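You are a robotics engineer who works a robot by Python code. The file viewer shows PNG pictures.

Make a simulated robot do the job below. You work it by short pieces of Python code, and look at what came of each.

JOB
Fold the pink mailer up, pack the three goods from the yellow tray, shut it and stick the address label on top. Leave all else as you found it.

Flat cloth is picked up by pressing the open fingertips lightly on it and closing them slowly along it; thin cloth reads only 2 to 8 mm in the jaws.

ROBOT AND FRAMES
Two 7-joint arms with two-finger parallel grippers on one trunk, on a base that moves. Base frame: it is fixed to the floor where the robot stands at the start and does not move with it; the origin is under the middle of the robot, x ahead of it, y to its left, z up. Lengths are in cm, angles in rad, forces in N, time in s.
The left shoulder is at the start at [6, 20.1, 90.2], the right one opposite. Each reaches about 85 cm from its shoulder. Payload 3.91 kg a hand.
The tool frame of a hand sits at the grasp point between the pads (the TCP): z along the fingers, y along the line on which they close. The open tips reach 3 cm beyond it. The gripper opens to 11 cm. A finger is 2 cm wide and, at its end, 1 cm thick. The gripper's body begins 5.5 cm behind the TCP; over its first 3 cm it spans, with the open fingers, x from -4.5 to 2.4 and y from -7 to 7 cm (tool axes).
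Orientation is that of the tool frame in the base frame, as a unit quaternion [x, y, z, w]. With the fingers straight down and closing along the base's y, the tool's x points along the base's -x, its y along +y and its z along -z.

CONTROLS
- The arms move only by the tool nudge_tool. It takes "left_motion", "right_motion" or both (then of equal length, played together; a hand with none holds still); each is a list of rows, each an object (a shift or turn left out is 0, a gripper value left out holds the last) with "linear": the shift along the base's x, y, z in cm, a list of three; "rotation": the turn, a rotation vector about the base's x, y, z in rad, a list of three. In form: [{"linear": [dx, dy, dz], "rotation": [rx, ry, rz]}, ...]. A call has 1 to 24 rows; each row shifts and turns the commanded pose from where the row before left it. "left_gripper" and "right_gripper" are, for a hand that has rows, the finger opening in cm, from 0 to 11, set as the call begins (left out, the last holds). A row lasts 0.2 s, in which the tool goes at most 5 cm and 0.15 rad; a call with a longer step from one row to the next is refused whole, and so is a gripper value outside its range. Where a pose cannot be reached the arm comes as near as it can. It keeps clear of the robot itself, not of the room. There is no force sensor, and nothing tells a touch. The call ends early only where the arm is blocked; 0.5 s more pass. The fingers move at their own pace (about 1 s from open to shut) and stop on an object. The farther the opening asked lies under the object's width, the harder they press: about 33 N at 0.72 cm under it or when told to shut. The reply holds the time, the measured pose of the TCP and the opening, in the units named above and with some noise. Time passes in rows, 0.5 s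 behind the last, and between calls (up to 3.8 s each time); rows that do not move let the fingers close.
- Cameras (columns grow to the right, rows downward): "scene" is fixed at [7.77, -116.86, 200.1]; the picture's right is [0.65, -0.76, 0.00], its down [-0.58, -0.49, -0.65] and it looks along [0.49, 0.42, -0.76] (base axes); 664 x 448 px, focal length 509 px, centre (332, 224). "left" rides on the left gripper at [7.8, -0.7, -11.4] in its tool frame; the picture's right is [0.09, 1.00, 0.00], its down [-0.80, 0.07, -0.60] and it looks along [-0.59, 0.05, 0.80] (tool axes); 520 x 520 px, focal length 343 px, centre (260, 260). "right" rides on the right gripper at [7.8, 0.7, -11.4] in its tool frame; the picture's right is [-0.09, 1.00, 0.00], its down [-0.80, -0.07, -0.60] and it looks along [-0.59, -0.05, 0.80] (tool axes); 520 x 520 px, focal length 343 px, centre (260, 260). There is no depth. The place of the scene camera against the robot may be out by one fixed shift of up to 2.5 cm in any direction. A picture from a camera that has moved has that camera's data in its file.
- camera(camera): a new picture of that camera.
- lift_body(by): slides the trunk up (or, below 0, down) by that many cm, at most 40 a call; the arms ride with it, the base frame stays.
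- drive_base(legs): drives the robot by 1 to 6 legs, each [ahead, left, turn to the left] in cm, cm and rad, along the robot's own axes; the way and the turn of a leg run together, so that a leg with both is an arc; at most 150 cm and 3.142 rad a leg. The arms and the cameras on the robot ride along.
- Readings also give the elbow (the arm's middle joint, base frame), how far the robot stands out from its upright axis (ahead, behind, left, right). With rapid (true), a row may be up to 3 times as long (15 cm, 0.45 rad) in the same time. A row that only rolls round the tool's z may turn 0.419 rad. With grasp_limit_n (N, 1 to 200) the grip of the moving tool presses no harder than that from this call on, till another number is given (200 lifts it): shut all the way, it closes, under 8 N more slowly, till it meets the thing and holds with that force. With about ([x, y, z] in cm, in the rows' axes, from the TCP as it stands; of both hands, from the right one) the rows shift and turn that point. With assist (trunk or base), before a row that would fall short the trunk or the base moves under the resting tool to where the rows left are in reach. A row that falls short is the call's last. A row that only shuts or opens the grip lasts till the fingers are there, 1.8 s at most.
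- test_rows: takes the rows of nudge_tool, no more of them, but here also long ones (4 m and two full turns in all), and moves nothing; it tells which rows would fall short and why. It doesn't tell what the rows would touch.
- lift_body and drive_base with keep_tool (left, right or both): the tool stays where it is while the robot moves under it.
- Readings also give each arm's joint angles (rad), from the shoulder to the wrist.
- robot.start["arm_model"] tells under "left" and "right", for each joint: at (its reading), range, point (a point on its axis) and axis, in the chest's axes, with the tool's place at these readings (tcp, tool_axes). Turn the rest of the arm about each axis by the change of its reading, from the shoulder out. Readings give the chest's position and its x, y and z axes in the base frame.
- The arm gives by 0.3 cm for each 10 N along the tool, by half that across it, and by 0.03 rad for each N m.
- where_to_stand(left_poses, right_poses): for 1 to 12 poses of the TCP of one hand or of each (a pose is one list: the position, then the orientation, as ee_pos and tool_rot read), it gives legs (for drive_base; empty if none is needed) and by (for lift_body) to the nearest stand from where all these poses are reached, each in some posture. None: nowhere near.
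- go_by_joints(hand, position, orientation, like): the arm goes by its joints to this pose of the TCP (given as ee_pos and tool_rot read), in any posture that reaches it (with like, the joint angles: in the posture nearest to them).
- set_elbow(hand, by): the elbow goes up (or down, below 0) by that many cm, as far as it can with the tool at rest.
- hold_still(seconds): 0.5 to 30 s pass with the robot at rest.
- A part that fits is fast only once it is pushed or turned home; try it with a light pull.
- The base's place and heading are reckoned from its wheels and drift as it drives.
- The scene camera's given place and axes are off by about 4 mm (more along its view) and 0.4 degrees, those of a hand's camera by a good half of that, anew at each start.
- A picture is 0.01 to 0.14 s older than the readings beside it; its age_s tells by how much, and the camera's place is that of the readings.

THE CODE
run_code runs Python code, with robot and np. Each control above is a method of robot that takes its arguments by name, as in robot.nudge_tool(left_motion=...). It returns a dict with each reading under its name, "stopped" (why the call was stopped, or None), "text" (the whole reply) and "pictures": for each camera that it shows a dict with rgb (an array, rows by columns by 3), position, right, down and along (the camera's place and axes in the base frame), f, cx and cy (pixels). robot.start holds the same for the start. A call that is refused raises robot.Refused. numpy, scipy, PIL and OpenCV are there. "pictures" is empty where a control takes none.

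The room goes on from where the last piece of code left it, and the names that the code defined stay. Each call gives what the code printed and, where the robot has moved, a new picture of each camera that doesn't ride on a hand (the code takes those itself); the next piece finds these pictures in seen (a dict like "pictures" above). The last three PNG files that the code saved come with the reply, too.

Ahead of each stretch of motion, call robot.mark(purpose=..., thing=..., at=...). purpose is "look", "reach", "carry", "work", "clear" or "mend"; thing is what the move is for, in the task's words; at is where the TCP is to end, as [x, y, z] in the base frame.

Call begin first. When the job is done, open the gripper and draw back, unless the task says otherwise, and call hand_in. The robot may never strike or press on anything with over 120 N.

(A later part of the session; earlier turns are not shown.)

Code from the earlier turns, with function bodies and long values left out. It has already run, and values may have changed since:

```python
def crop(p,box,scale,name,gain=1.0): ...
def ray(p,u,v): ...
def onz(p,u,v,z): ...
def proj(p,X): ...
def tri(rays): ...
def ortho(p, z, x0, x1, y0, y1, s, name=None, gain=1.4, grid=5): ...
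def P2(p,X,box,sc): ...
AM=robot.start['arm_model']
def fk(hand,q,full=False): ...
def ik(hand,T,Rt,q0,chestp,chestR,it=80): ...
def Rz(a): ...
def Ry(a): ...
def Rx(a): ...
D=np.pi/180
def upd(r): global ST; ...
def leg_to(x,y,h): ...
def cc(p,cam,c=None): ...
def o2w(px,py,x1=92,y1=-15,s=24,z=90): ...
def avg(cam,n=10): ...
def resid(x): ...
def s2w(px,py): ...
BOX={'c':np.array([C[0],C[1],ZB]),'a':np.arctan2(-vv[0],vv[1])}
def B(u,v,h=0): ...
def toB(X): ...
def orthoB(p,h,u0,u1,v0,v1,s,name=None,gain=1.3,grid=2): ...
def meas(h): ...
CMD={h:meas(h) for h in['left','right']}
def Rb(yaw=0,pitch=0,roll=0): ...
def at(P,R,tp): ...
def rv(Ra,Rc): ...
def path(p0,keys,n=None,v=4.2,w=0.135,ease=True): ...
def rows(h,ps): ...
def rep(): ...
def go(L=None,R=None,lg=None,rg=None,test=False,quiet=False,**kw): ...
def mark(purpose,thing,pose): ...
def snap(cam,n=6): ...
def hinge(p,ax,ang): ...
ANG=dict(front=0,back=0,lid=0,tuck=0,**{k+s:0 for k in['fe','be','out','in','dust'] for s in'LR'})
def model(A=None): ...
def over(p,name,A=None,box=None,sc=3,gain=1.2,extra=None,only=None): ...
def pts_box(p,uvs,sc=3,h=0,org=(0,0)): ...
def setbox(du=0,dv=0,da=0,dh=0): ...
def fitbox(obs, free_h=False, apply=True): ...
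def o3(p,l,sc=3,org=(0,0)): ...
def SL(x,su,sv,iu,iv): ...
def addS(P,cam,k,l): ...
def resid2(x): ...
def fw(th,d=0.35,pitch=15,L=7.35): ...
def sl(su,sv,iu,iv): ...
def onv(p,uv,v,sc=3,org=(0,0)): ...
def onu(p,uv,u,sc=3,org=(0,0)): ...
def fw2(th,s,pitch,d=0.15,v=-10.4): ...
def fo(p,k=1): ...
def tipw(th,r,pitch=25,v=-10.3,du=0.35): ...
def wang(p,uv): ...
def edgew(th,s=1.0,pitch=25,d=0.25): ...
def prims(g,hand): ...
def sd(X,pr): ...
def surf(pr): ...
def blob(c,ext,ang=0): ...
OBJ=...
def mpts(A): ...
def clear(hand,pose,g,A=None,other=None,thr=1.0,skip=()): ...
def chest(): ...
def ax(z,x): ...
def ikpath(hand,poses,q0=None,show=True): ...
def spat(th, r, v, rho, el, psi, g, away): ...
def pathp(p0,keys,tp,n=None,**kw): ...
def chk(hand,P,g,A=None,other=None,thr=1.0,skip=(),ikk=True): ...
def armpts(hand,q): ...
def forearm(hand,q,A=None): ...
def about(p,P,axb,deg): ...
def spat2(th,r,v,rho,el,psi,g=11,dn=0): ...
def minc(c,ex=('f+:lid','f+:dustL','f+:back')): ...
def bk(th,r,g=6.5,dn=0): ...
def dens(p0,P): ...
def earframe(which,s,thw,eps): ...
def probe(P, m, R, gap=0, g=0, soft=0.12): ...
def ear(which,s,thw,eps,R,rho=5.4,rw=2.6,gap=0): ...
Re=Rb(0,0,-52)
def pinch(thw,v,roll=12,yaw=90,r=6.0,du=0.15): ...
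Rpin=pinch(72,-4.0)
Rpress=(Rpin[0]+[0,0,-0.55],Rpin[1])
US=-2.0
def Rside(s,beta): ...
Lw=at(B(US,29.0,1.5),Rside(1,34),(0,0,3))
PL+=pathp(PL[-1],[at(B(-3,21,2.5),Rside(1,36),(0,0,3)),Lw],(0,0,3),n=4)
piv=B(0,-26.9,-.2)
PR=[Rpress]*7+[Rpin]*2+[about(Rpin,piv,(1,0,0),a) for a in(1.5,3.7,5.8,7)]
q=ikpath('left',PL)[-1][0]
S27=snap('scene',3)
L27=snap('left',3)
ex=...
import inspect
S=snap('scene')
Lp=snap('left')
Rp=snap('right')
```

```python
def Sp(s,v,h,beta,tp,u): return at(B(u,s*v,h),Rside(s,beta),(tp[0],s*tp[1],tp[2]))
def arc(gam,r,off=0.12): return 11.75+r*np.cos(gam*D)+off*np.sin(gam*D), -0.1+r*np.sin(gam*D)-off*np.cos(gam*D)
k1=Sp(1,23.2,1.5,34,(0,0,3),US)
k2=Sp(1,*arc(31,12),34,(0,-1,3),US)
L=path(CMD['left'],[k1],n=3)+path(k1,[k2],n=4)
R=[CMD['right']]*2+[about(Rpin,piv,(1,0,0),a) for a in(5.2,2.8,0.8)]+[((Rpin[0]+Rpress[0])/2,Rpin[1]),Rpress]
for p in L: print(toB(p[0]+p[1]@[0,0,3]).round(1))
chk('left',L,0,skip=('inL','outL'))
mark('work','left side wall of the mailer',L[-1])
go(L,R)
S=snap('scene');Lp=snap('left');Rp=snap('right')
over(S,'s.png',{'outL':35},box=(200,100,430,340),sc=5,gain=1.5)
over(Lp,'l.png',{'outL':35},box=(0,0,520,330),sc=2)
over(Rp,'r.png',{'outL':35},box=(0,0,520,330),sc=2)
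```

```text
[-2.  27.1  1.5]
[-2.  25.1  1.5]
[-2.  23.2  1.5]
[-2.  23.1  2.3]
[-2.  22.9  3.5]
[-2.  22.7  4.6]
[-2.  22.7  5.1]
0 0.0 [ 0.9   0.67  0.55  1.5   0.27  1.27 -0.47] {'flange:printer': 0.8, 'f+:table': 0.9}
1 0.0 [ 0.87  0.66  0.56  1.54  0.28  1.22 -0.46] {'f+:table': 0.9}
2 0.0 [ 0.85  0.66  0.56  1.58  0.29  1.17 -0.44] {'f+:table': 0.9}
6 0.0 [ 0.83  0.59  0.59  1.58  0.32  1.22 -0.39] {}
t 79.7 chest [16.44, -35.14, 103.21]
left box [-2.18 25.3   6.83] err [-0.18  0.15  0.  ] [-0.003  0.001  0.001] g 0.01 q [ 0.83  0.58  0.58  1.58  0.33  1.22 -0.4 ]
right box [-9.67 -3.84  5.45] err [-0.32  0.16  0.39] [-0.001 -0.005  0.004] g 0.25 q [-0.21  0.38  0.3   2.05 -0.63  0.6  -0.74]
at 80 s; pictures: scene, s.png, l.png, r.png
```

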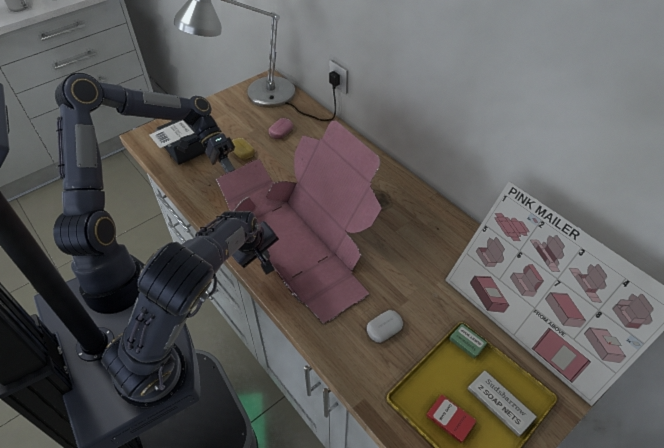

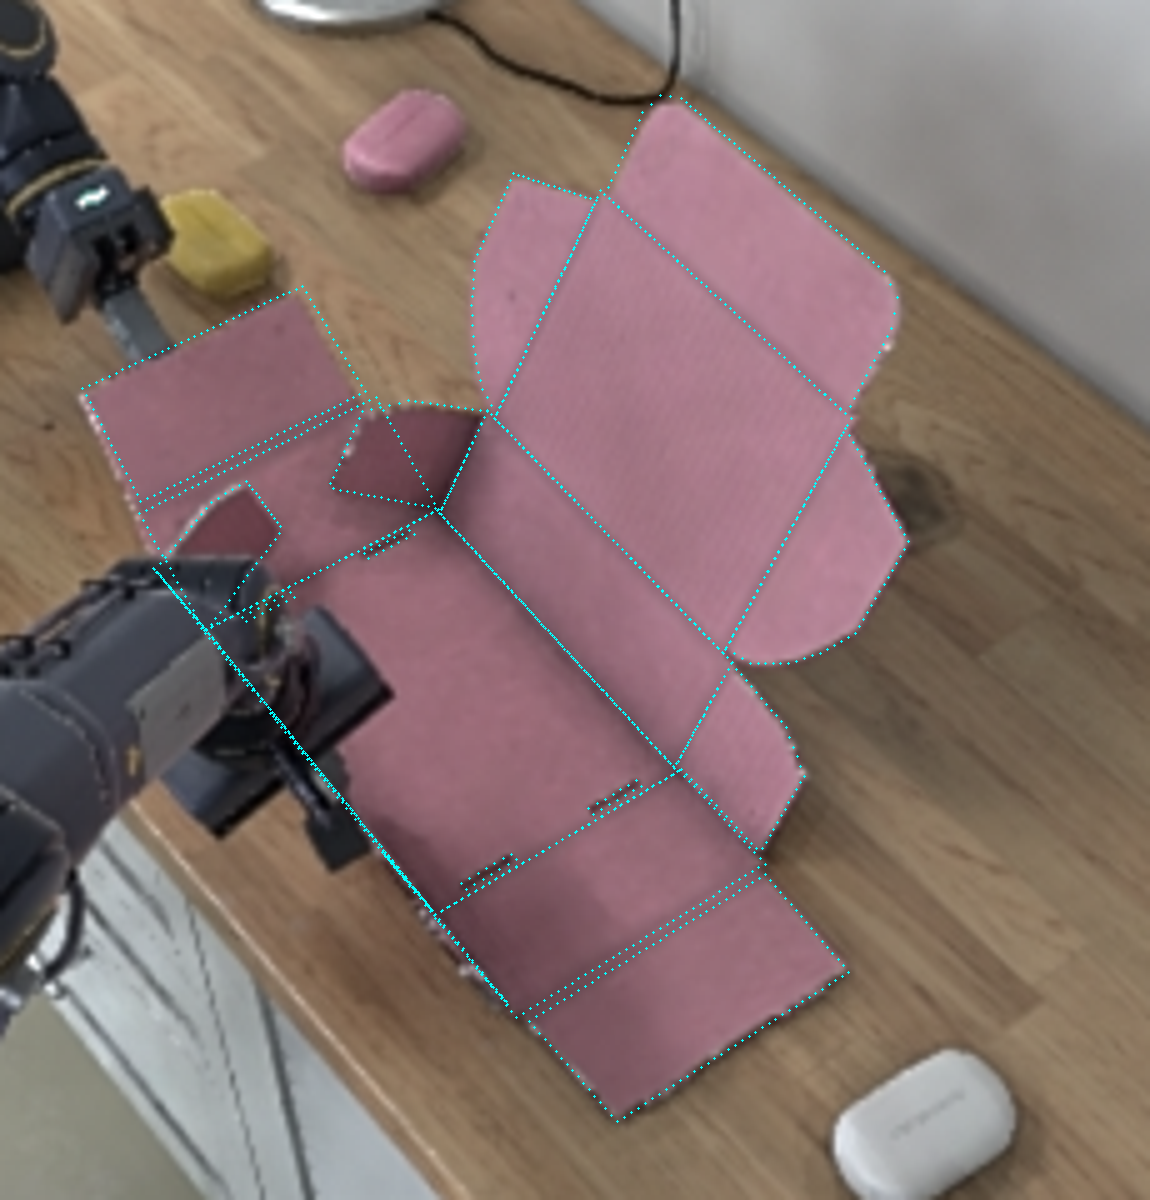

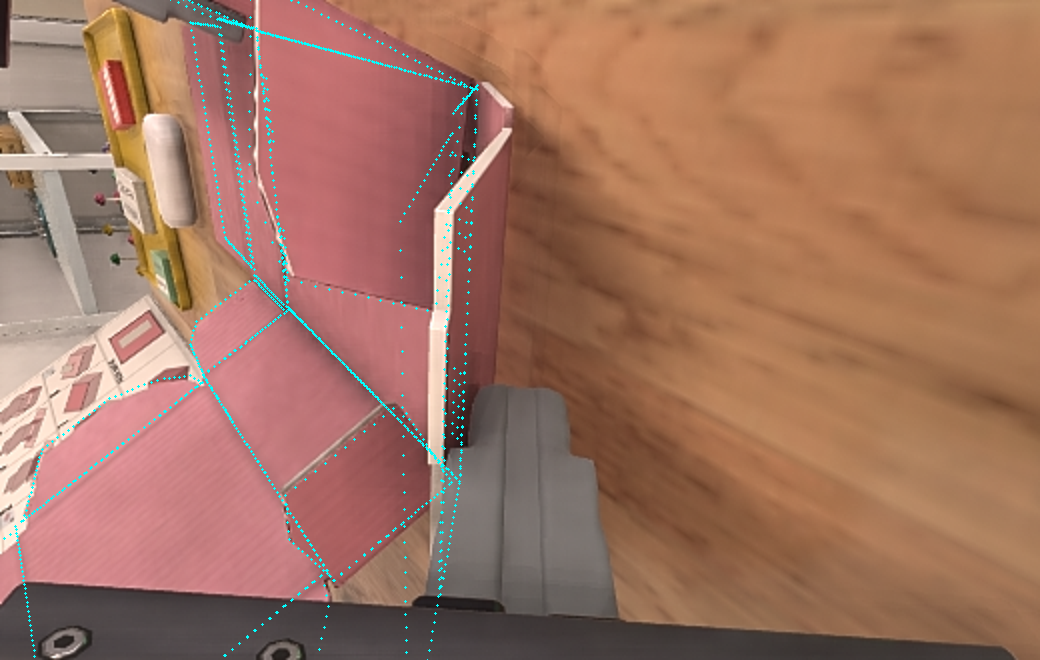

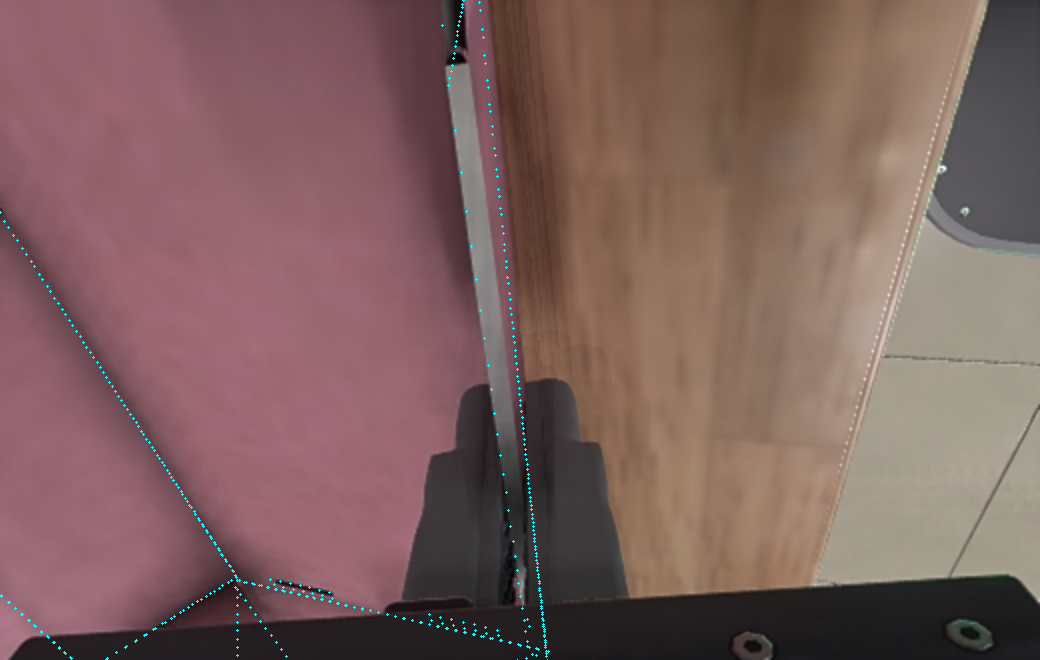

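```python
G=5.0
def Uq(s,v,h,beta,u,g=G): return Sp(s,v,h,beta,(0,-g/2,3),u)
keys=[Uq(1,18.8,8.6,34,US),Uq(1,15.4,10.1,34,US),Uq(1,11.9,10.7,36,US),Uq(1,8.45,10.5,42,US)]
L=path(CMD['left'],keys,n=11)
def Rpr(th,d=.55): p=pinch(th,-4);return (p[0]-[0,0,d],p[1])
R=[CMD['right']]*6+[Rpr(t) for t in(74,77.5,81.5,85,87)]
for p in L: print(toB(p[0]+p[1]@[0,-G/2,3]).round(1),toB(p[0]+p[1]@[0,G/2,3]).round(1))
chk('left',L,G,other=(R,.25),skip=('inL','outL'))
chk('right',R[5:],.25,skip=('front',))
mark('work','left side wall of the mailer',L[-1])
go(L,R,lg=G)
ANG.update(front=87,outL=90,inL=50,feL=90,beL=90)
S=snap('scene');Lp=snap('left');Rp=snap('right')
over(S,'s.png',box=(200,100,430,340),sc=5,gain=1.5)
over(Lp,'l.png',box=(0,0,520,330),sc=2)
over(Rp,'r.png',box=(0,0,520,330),sc=2)
```

```text
[-2.  20.6  7.6] [-2.  23.3  3.5]
[-2.  19.4  8.3] [-2.  22.2  4.2]
[-2.  18.1  8.9] [-2.  20.9  4.8]
[-2.  16.9  9.5] [-2.  19.7  5.4]
[-2.  15.6 10. ] [-2.  18.4  5.9]
[-2.  14.3 10.4] [-2.  17.2  6.2]
[-2.  13.  10.6] [-2.  15.9  6.5]
[-2.  11.6 10.7] [-2.  14.6  6.7]
[-2.  10.2 10.6] [-2.  13.4  6.8]
[-2.   9.1 10.6] [-2.  12.3  6.8]
[-2.   8.4 10.5] [-2.  11.8  6.8]
7 0.0 [ 0.63  0.52  0.62  1.67  0.34  1.05 -0.19] {'f+:feL': 0.9}
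8 0.0 [ 0.57  0.51  0.61  1.68  0.31  1.02 -0.14] {'f+:feL': -0.2}
9 0.0 [ 0.52  0.5   0.59  1.68  0.28  0.99 -0.08] {'f+:feL': -0.2}
10 0.0 [ 0.49  0.5   0.59  1.68  0.26  0.98 -0.06] {'f+:feL': -0.1}
5 0.0 [-0.11  0.53  0.38  1.8  -0.42  0.91 -0.94] {}
t 82.3 chest [16.45, -35.19, 103.2]
left box [-2.14 12.57 10.78] err [-0.14  0.21  0.13] [-0.003  0.003  0.001] g 5.02 q [ 0.49  0.49  0.58  1.69  0.27  0.99 -0.06]
right box [-8.1  -4.08  5.82] err [-0.28 -0.08  0.48] [-0.002 -0.006  0.001] g 0.26 q [-0.11  0.51  0.38  1.81 -0.42  0.92 -0.94]
at 83 s; pictures: scene, s.png, l.png, r.png
```

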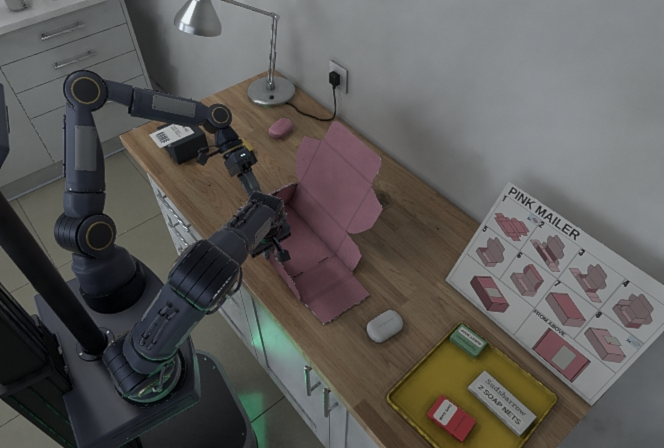

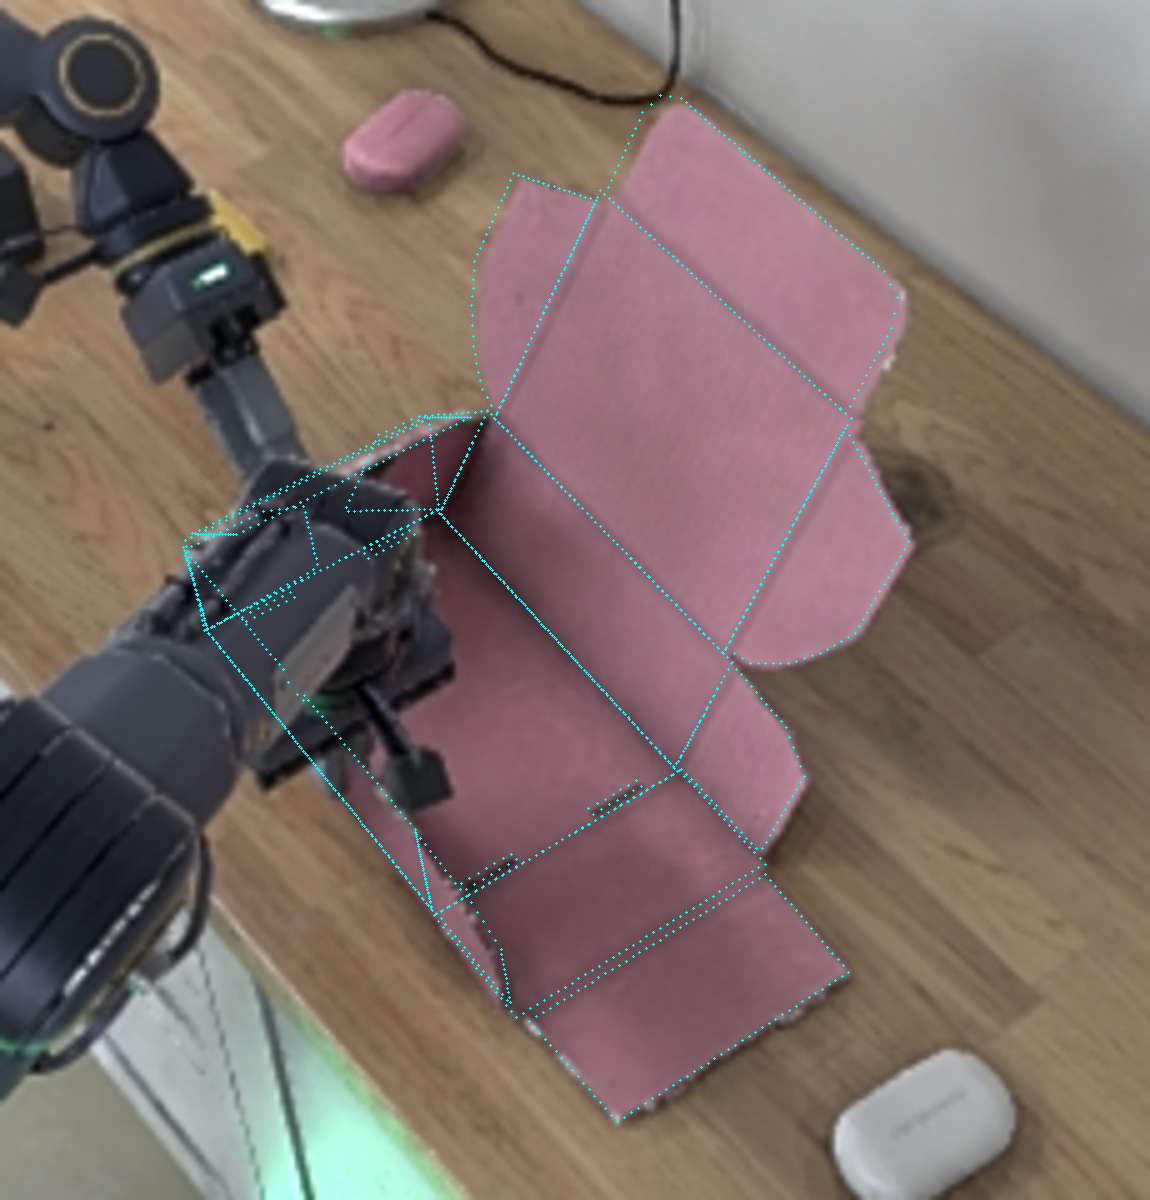

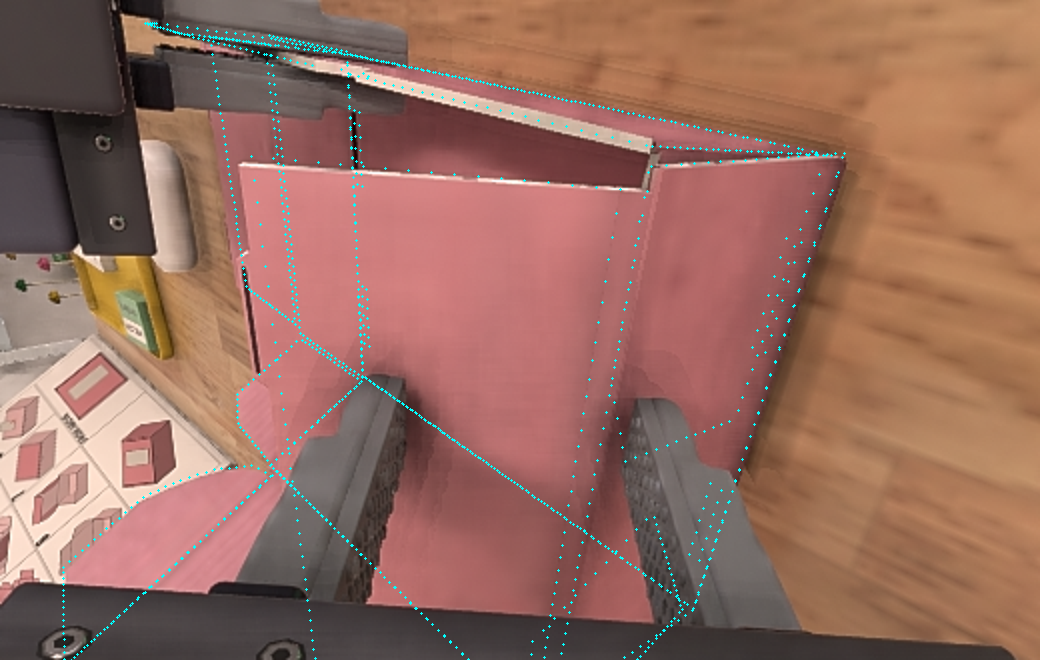

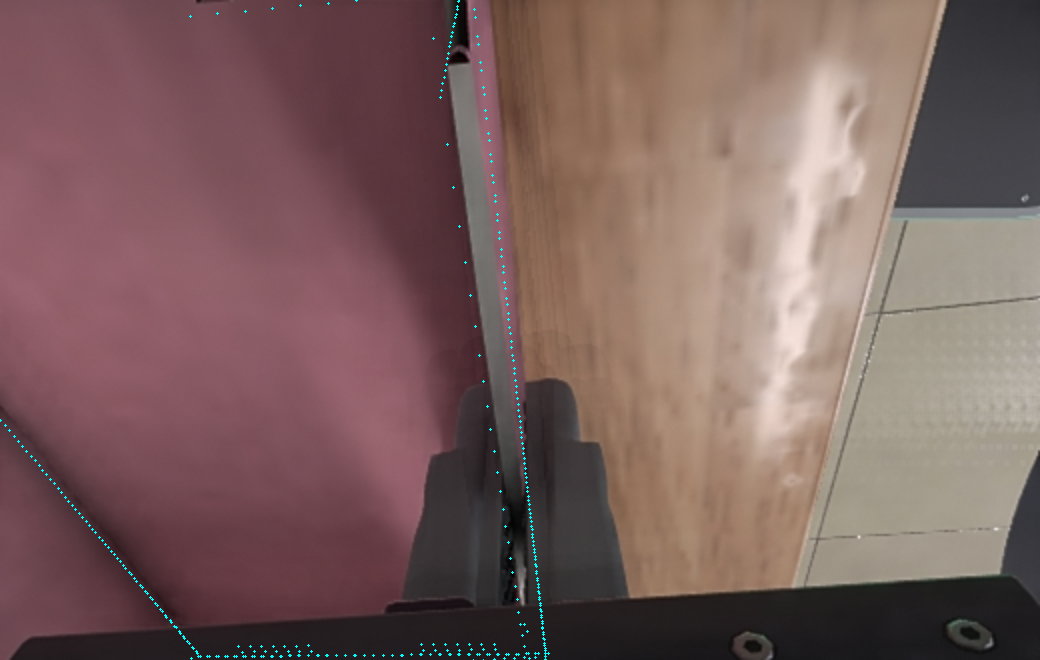

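```python
keys=[Uq(1,7.78,9.2,53,US),Uq(1,7.4,8.05,60.5,US)]
L=path(CMD['left'],keys,n=5)
for p in L: print(toB(p[0]+p[1]@[0,-G/2,3]).round(2),toB(p[0]+p[1]@[0,G/2,3]).round(2))
chk('left',L,G,other=(CMD['right'],.25),skip=('inL','outL','feL'))
mark('work','left inner wall of the mailer',L[-1])
go(L)
ANG.update(inL=85)
S=snap('scene');Lp=snap('left');Rp=snap('right')
over(S,'s.png',box=(200,100,430,340),sc=5,gain=1.5)
over(Lp,'l.png',box=(0,0,520,330),sc=2)
crop(S,(240,160,340,250),10,'r.png',1.8)
```

```text
[-2.    8.26 10.2 ] [-2.   11.79  6.66]
[-2.    7.97  9.64] [-2.   11.78  6.4 ]
[-2.    7.71  9.02] [-2.   11.77  6.1 ]
[-2.   7.5  8.4] [-2.   11.76  5.78]
[-2.    7.4   8.05] [-2.   11.75  5.59]
4 0.0 [ 0.21  0.48  0.43  1.65 -0.05  0.99  0.26] {}
t 84.1 chest [16.33, -35.16, 103.26]
left box [-2.07 11.05 10.11] err [-0.07  0.    0.68] [-0.021 -0.004 -0.001] g 5.15 q [ 0.22  0.47  0.44  1.65 -0.02  0.99  0.24]
right box [-8.09 -4.09  5.82] err [-0.28 -0.09  0.48] [-0.002 -0.008 -0.002] g 0.25 q [-0.11  0.52  0.38  1.8  -0.42  0.92 -0.94]
at 84 s; pictures: scene, s.png, l.png, r.png
```

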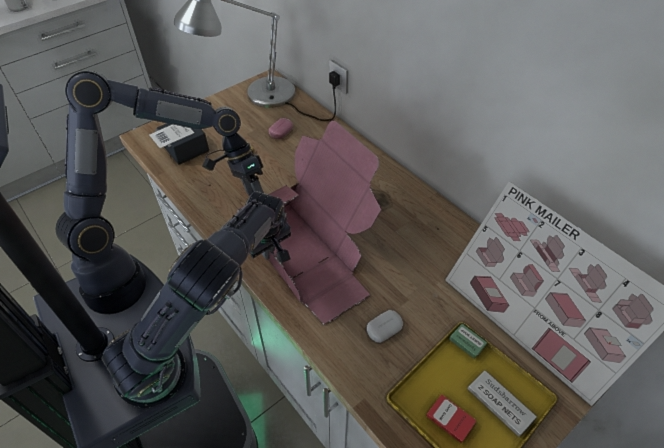

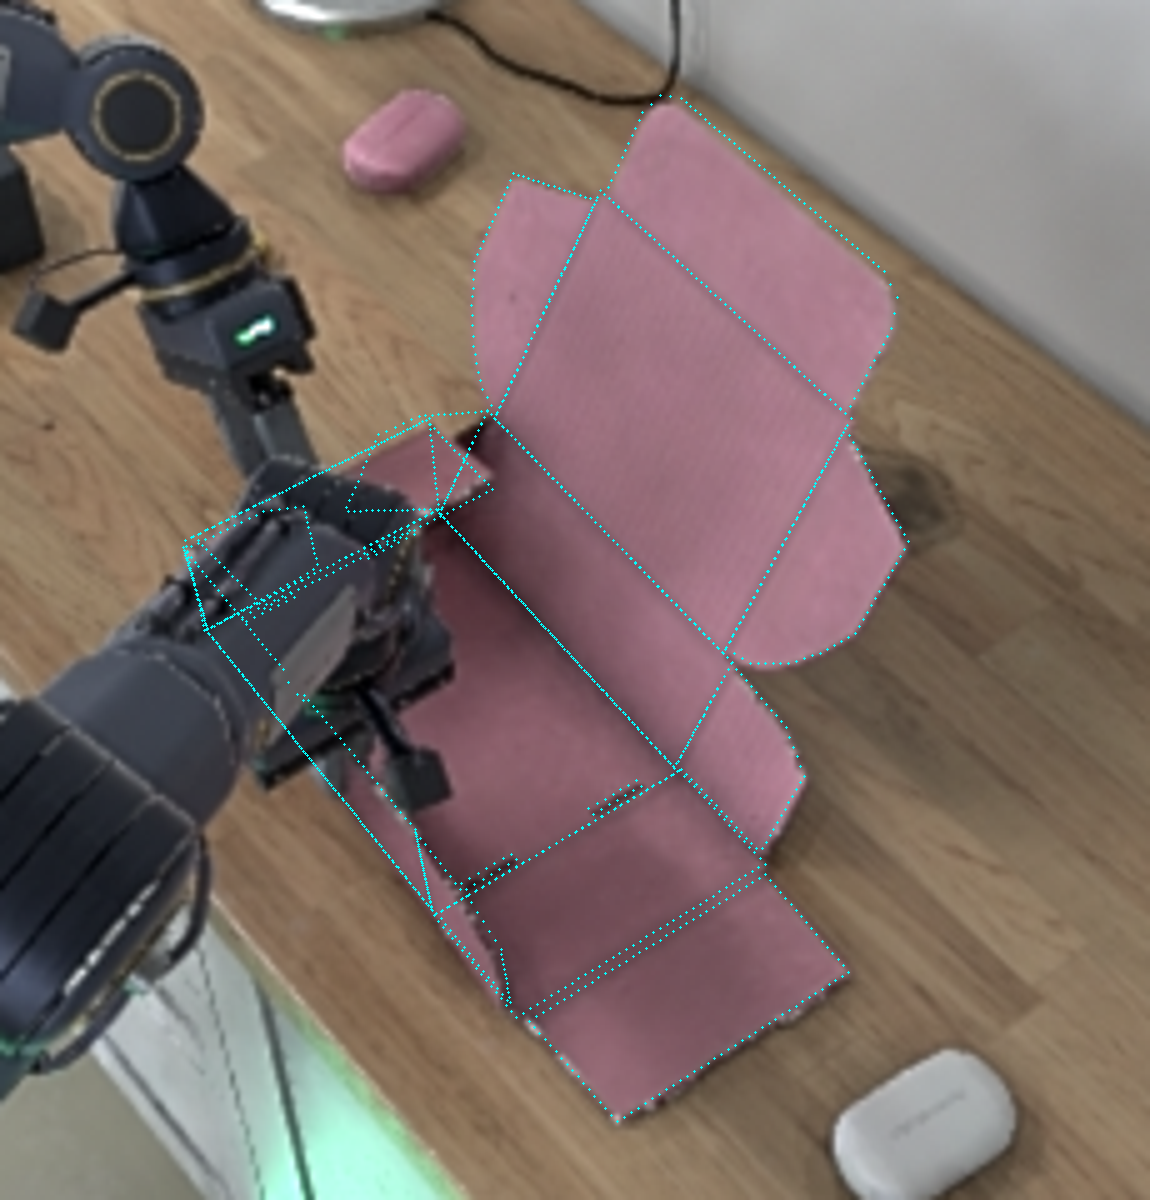

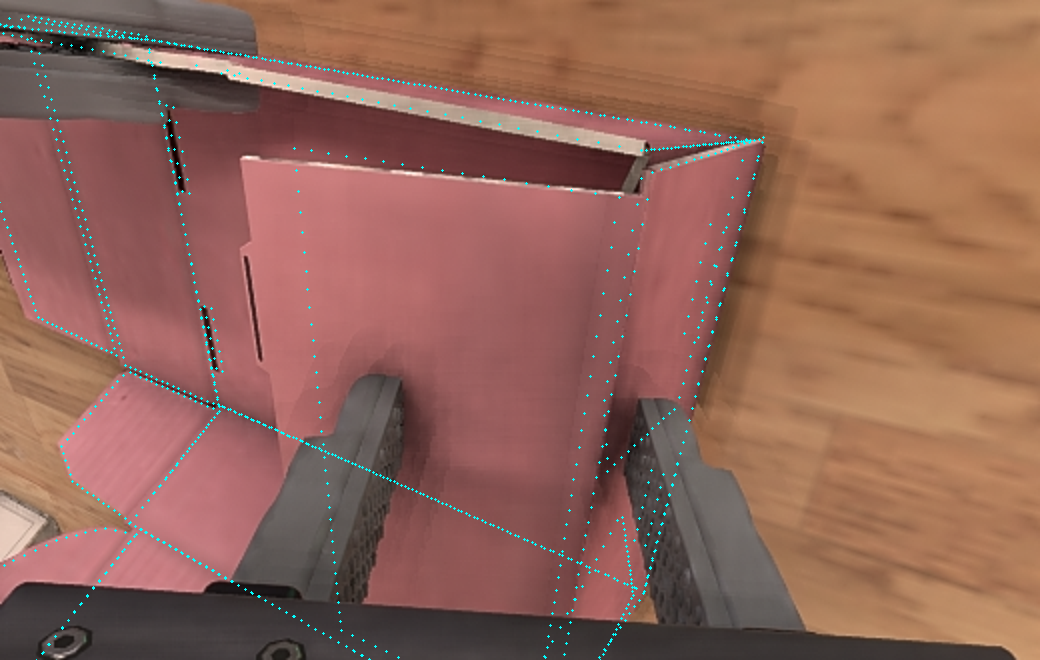

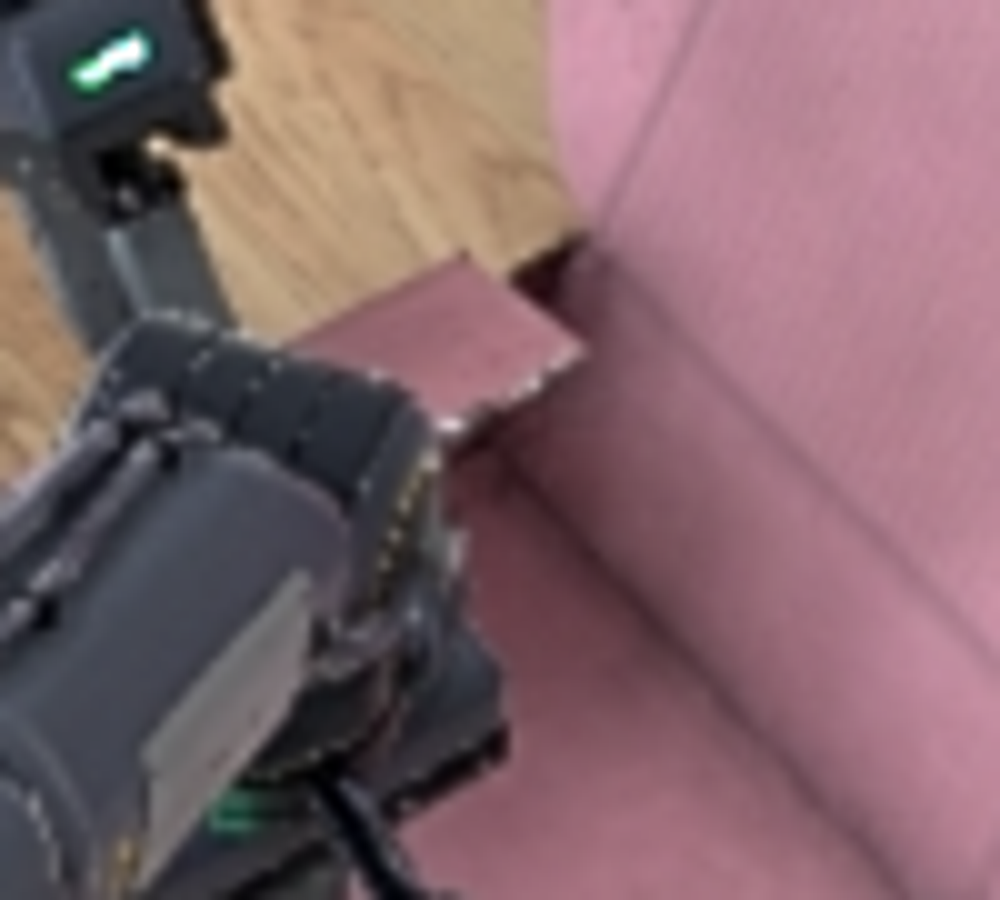

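```python
def epinch(which,s,thw,eps,b=45,r=5.2,rho=5.4,cam=1):
    o,e,d,m=earframe(which,s,thw,eps)
    z=-np.cos(b*D)*d-np.sin(b*D)*e;x=cam*(np.sin(b*D)*d-np.cos(b*D)*e)
    return (B(*(o+r*e+rho*d)),Rz(BOX['a'])@np.array([x,np.cross(z,x),z]).T)
def back(p,d): return (p[0]-p[1][:,2]*d,p[1])
ANG.update(inL=77,beL=123)
for eps in(0,10,20):
  for b in(30,38,45):
    p=epinch('b',-1,59,eps,b);P=path(CMD['right'],[back(p,6),p])
    qs=ikpath('right',P);print(eps,b,len(P),max(round(e,1) for q,e in qs),qs[-1][0].round(2),clear('right',p,3.5,skip=('beR',)),forearm('right',qs[-1][0])[:2])
print(np.array(AM['right']['range']).round(2).tolist())
print({k:(toB(v).min(0).round(1),toB(v).max(0).round(1)) for k,v in OBJ.items()})
```

```text
0 30 16 2.1 [ 0.3   1.36  0.74  0.33  0.    1.91 -1.21] {'cam:wsoap': -0.5} (array([-15.3, -30.7,  15.2]), array([ 15.6, -34.6,  13.1]))
0 38 16 2.9 [ 0.23  1.36  0.61  0.26 -0.    1.98 -1.24] {'f-:table': 0.9} (array([-14.6, -28.6,  16.1]), array([ 16.3, -33. ,  15.2]))
0 45 15 3.6 [ 0.19  1.33  0.49  0.28 -0.    1.98 -1.27] {'f-:table': 0.7} (array([-14.5, -27.7,  17.6]), array([ 16.5, -31.3,  16.9]))
10 30 15 0.0 [ 0.36  1.14  0.51  0.73  0.19  1.6  -1.2 ] {'cam:wsoap': 0.9} (array([-18.4, -33.9,  21.6]), array([ 12.2, -34.3,  15.2]))
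10 38 15 0.1 [ 0.31  1.17  0.58  0.62  0.01  1.7  -1.14] {} (array([-17.3, -32.5,  20.9]), array([ 13.6, -32.7,  17.1]))
10 45 14 1.1 [ 0.22  1.19  0.46  0.52  0.01  1.8  -1.15] {} (array([-16.2, -30. ,  21.3]), array([ 14.8, -31. ,  18.6]))
20 30 14 0.0 [ 0.38  0.98  0.46  0.98  0.22  1.36 -1.14] {} (array([-21.1, -35. ,  26. ]), array([  8.8, -33.2,  17.2]))
20 38 14 0.0 [ 0.31  1.01  0.42  0.88  0.12  1.47 -1.08] {} (array([-19.8, -33.1,  26. ]), array([ 10.5, -31.7,  19. ]))
20 45 14 0.0 [ 0.24  1.04  0.39  0.79  0.04  1.57 -1.04] {} (array([-18.7, -31.4,  25.8]), array([ 12. , -30.1,  20.3]))
[[-2.25, 2.25], [-1.47, 2.06], [-2.57, 2.57], [0.03, 2.65], [-2.86, 2.86], [-2.01, 2.01], [-3.0, 3.0]]
{'ysoap': (array([ 5. , 34. , -0.3]), array([11.2, 43.4,  3.1])), 'psoap': (array([17.9, 35.1, -0.3]), array([28.8, 44.4,  3.1])), 'wsoap': (array([ -1.3, -40.2,  -0.3]), array([  9. , -32.7,   3.1])), 'printer': (array([-12.8,  44.4,  -0.2]), array([ 0.5, 56.8,  7.6]))}
at 84 s; pictures: none, as the robot has not moved
```

```python
ANG.update(front=80)
pE=epinch('b',-1,59,20,45)
o,e,d,m=earframe('b',-1,59,0)
TIP=(0,0,3)
p_in=at(B(*(o+6.4*e+6.5*d-0.35*m)),pE[1],TIP)
p_pre=at(B(*(o+8.6*e+9.2*d-1.2*m)),epinch('b',-1,61,20,45)[1],TIP)
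c=CMD['right']
un=[(c[0]+[0,0,z],c[1]) for z in(.2,.42,.65)]
p_up=at(B(-7.6,-5.0,9.6),Rb(90,0,16),TIP)
p_mid=at(B(0,-15,11.5),Rb(100,-8,30),TIP)
R=un+pathp(un[-1],[at(B(-7.75,-3.8,6.8),c[1],TIP),p_up,p_mid,p_pre,p_in,pE],TIP,w=.14)
print(len(R))
for p in R: print(toB(p[0]+p[1]@TIP).round(1),end=' ')
print()
chk('right',R,3.5,other=(meas('left'),5.1))
E=[epinch('b',-1,t,20,45) for t in np.linspace(59,90,7)[1:]]
q=ikpath('right',R)[-1][0]
for t,p,(qq,e_) in zip(np.linspace(59,90,7)[1:],E,ikpath('right',E,q)): print(round(t),round(e_,1),qq.round(2),clear('right',p,.25,{'back':t,'beR':20},(meas('left'),5.1),skip=('beR',)),clear('left',meas('left'),5.1,{'back':t},skip=('inL','outL','feL','beL')))
go(R=R,test=True)
```

```text
17
[-7.7 -3.4  2.6] [-7.7 -3.4  2.8] [-7.7 -3.4  3.1] [-7.7 -3.6  5.4] [-7.7 -4.6  9.2] [-6.6 -7.1 10.4] [ -4.1 -10.6  11.1] [ -1.3 -13.8  11.5] [  1.  -15.8  11.5] [  3.4 -17.3  11.2] [  6.  -18.7  10.7] [  8.3 -19.7  10. ] [ 10.1 -20.4   9.1] [ 11.  -20.7   8. ] [ 10.7 -18.    5.6] [  9.4 -15.7   3.9] [  8.3 -14.5   3.1] 
0 0.0 [-0.11  0.53  0.38  1.8  -0.42  0.92 -0.94] {'f+:front': 0.7}
1 0.0 [-0.11  0.53  0.38  1.79 -0.41  0.92 -0.94] {'f+:front': 0.7}
2 0.0 [-0.11  0.52  0.38  1.79 -0.41  0.93 -0.94] {'f+:front': 0.7}
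3 0.0 [-0.11  0.49  0.4   1.76 -0.39  1.   -0.96] {'f+:front': 0.7}
15 0.0 [ 0.22  1.08  0.37  0.66  0.05  1.65 -1.05] {'f-:beR': 0.3}
16 0.0 [ 0.23  1.03  0.37  0.79  0.05  1.57 -1.05] {'f-:beR': -0.6}
64 0.0 [ 0.27  0.96  0.39  0.92  0.05  1.45 -1.11] {} {}
69 0.0 [ 0.3   0.9   0.41  1.03  0.06  1.33 -1.18] {} {}
74 0.0 [ 0.34  0.85  0.43  1.14  0.06  1.21 -1.25] {} {}
80 0.0 [ 0.37  0.81  0.46  1.24  0.07  1.1  -1.32] {} {}
85 0.0 [ 0.42  0.77  0.49  1.33  0.09  0.99 -1.39] {} {}
90 0.0 [ 0.47  0.74  0.53  1.42  0.1   0.88 -1.48] {} {}
every row is in reach
at 84 s; pictures: scene
```

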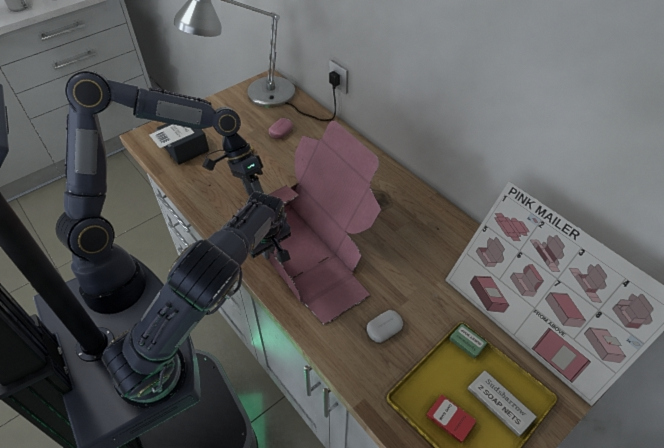

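```python
p_pre=at(B(*(o+8.2*e+8.8*d-0.5*m)),epinch('b',-1,60,20,45)[1],TIP)
R=un+pathp(un[-1],[at(B(-7.75,-3.8,6.8),c[1],TIP),p_up,p_mid,p_pre],TIP,w=.14)
R+=pathp(R[-1],[p_in,pE],TIP,n=5)
print(len(R));chk('right',R,3.8,other=(meas('left'),5.1),thr=.7)
mark('reach','back wall of the mailer (by its right ear)',R[-1])
go(R=R,rg=3.8)
S=snap('scene');Lp=snap('left');Rp=snap('right')
over(S,'s.png',box=(200,100,430,340),sc=5,gain=1.5)
over(Lp,'l.png',box=(0,0,520,330),sc=2)
over(Rp,'r.png',box=(0,0,520,330),sc=2)
```

```text
20
17 0.0 [ 0.22  1.09  0.38  0.61  0.03  1.69 -1.05] {'f-:beR': 0.6}
18 0.0 [ 0.23  1.05  0.39  0.73  0.04  1.61 -1.04] {'f-:beR': -0.1}
19 0.0 [ 0.24  1.04  0.39  0.79  0.04  1.57 -1.04] {'f-:beR': -0.4}
t 89.0 chest [16.46, -35.23, 103.24]
left box [-2.03 11.06  9.87] err [-0.03  0.01  0.44] [-0.012 -0.003 -0.003] g 5.11 q [ 0.22  0.47  0.44  1.66 -0.03  0.99  0.24]
right box [  8.56 -16.84   5.35] err [-0.19 -0.32  0.04] [ 0.    -0.005  0.004] g 3.75 q [ 0.24  1.01  0.36  0.82  0.07  1.56 -1.06]
at 89 s; pictures: scene, s.png, l.png, r.png
```

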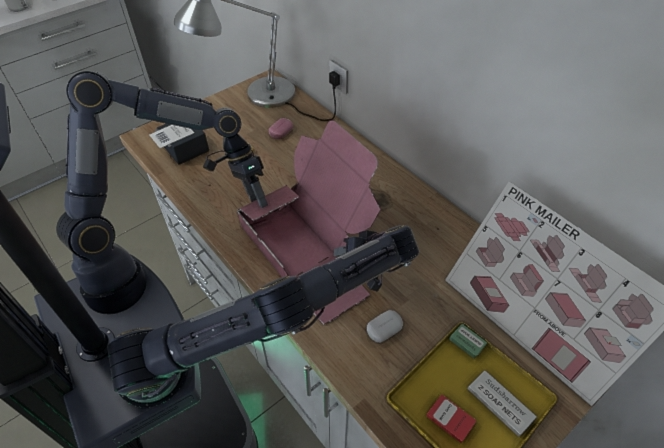

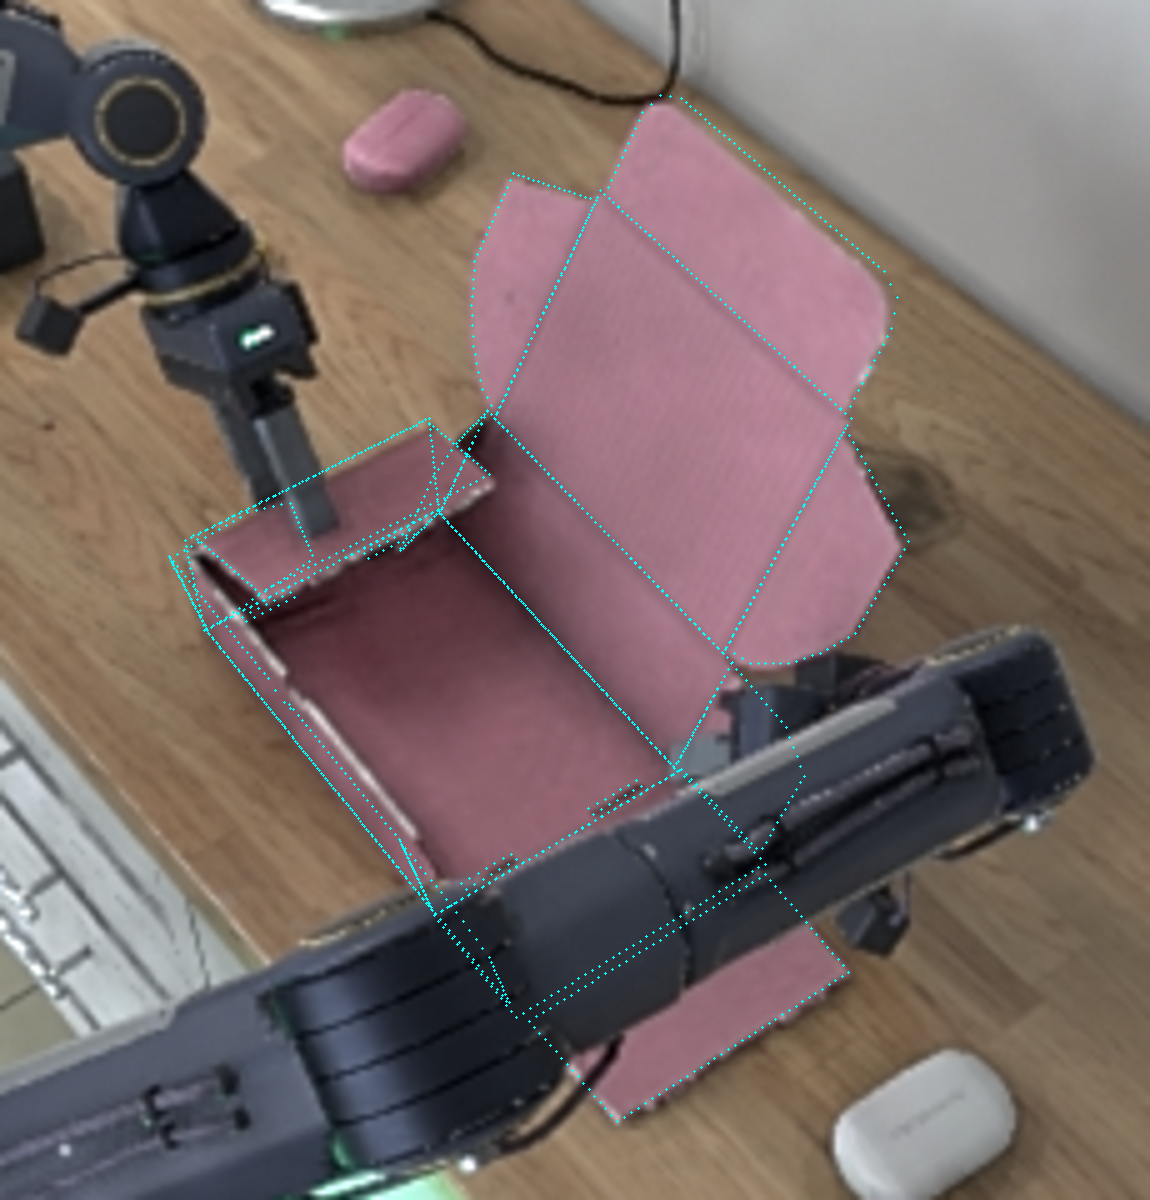

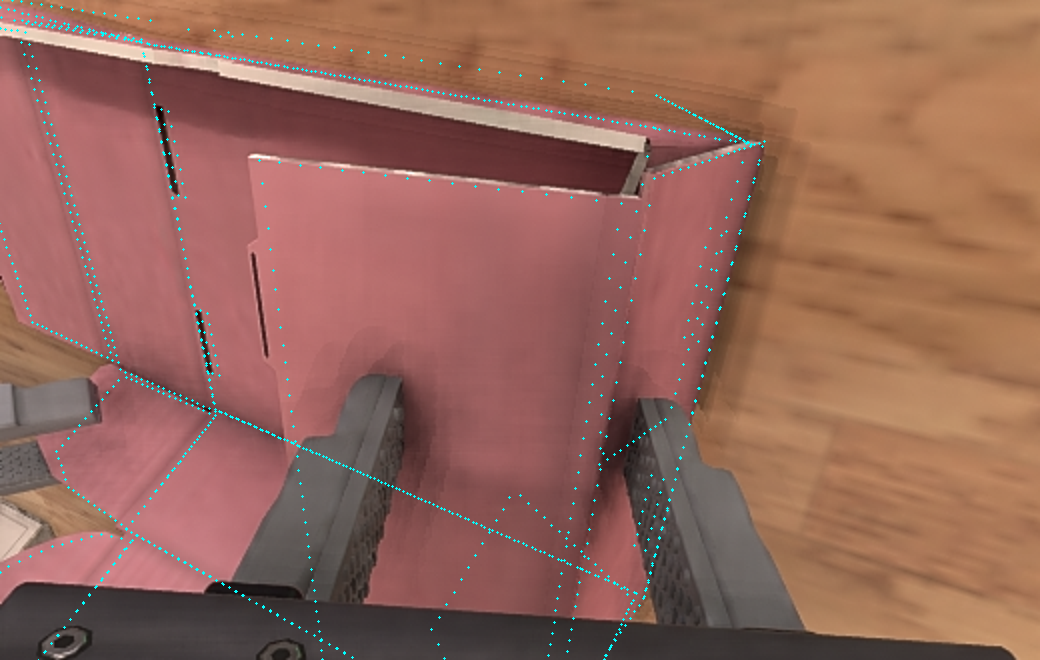

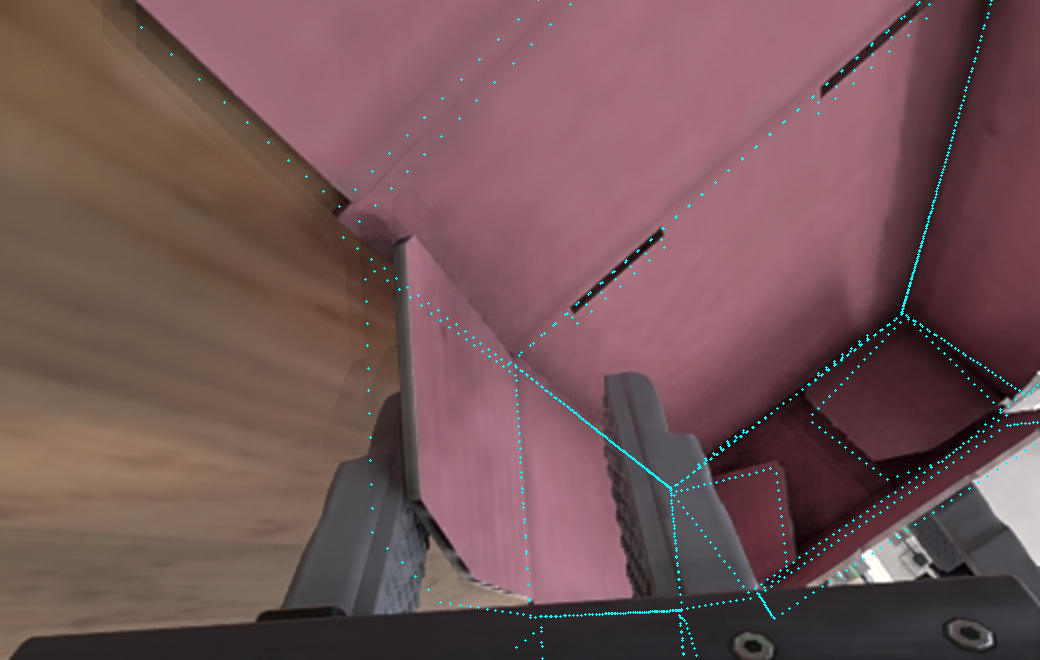

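```python
ANG.update(front=87)
def dn(p,d): return (p[0]-np.array([0,0,d]),p[1])
ths=[61,65,70,75,80,85,88,89.5]
R=[CMD['right']]+[dn(epinch('b',-1,t,20,45),0.12) for t in ths]
mark('work','back wall of the mailer',R[-1])
go(R=R,rg=0)
ANG.update(back=89,beR=20,beL=90,inL=86)
S=snap('scene');Lp=snap('left');Rp=snap('right')
over(S,'s.png',box=(200,100,430,340),sc=5,gain=1.5)
over(Lp,'l.png',box=(0,0,520,330),sc=2)
over(Rp,'r.png',box=(0,0,520,330),sc=2,gain=1.6)
```

```text
t 91.7 chest [16.46, -35.22, 103.24]
left box [-2.06 11.13  9.49] err [-0.06  0.08  0.06] [ 0.    -0.001 -0.001] g 5.1 q [ 0.21  0.47  0.43  1.66 -0.04  0.99  0.25]
right box [  5.75 -16.68   5.03] err [-0.1  -0.16  0.03] [-0.007  0.007 -0.003] g 0.24 q [ 0.45  0.72  0.5   1.42  0.11  0.9  -1.47]
at 92 s; pictures: scene, s.png, l.png, r.png
```

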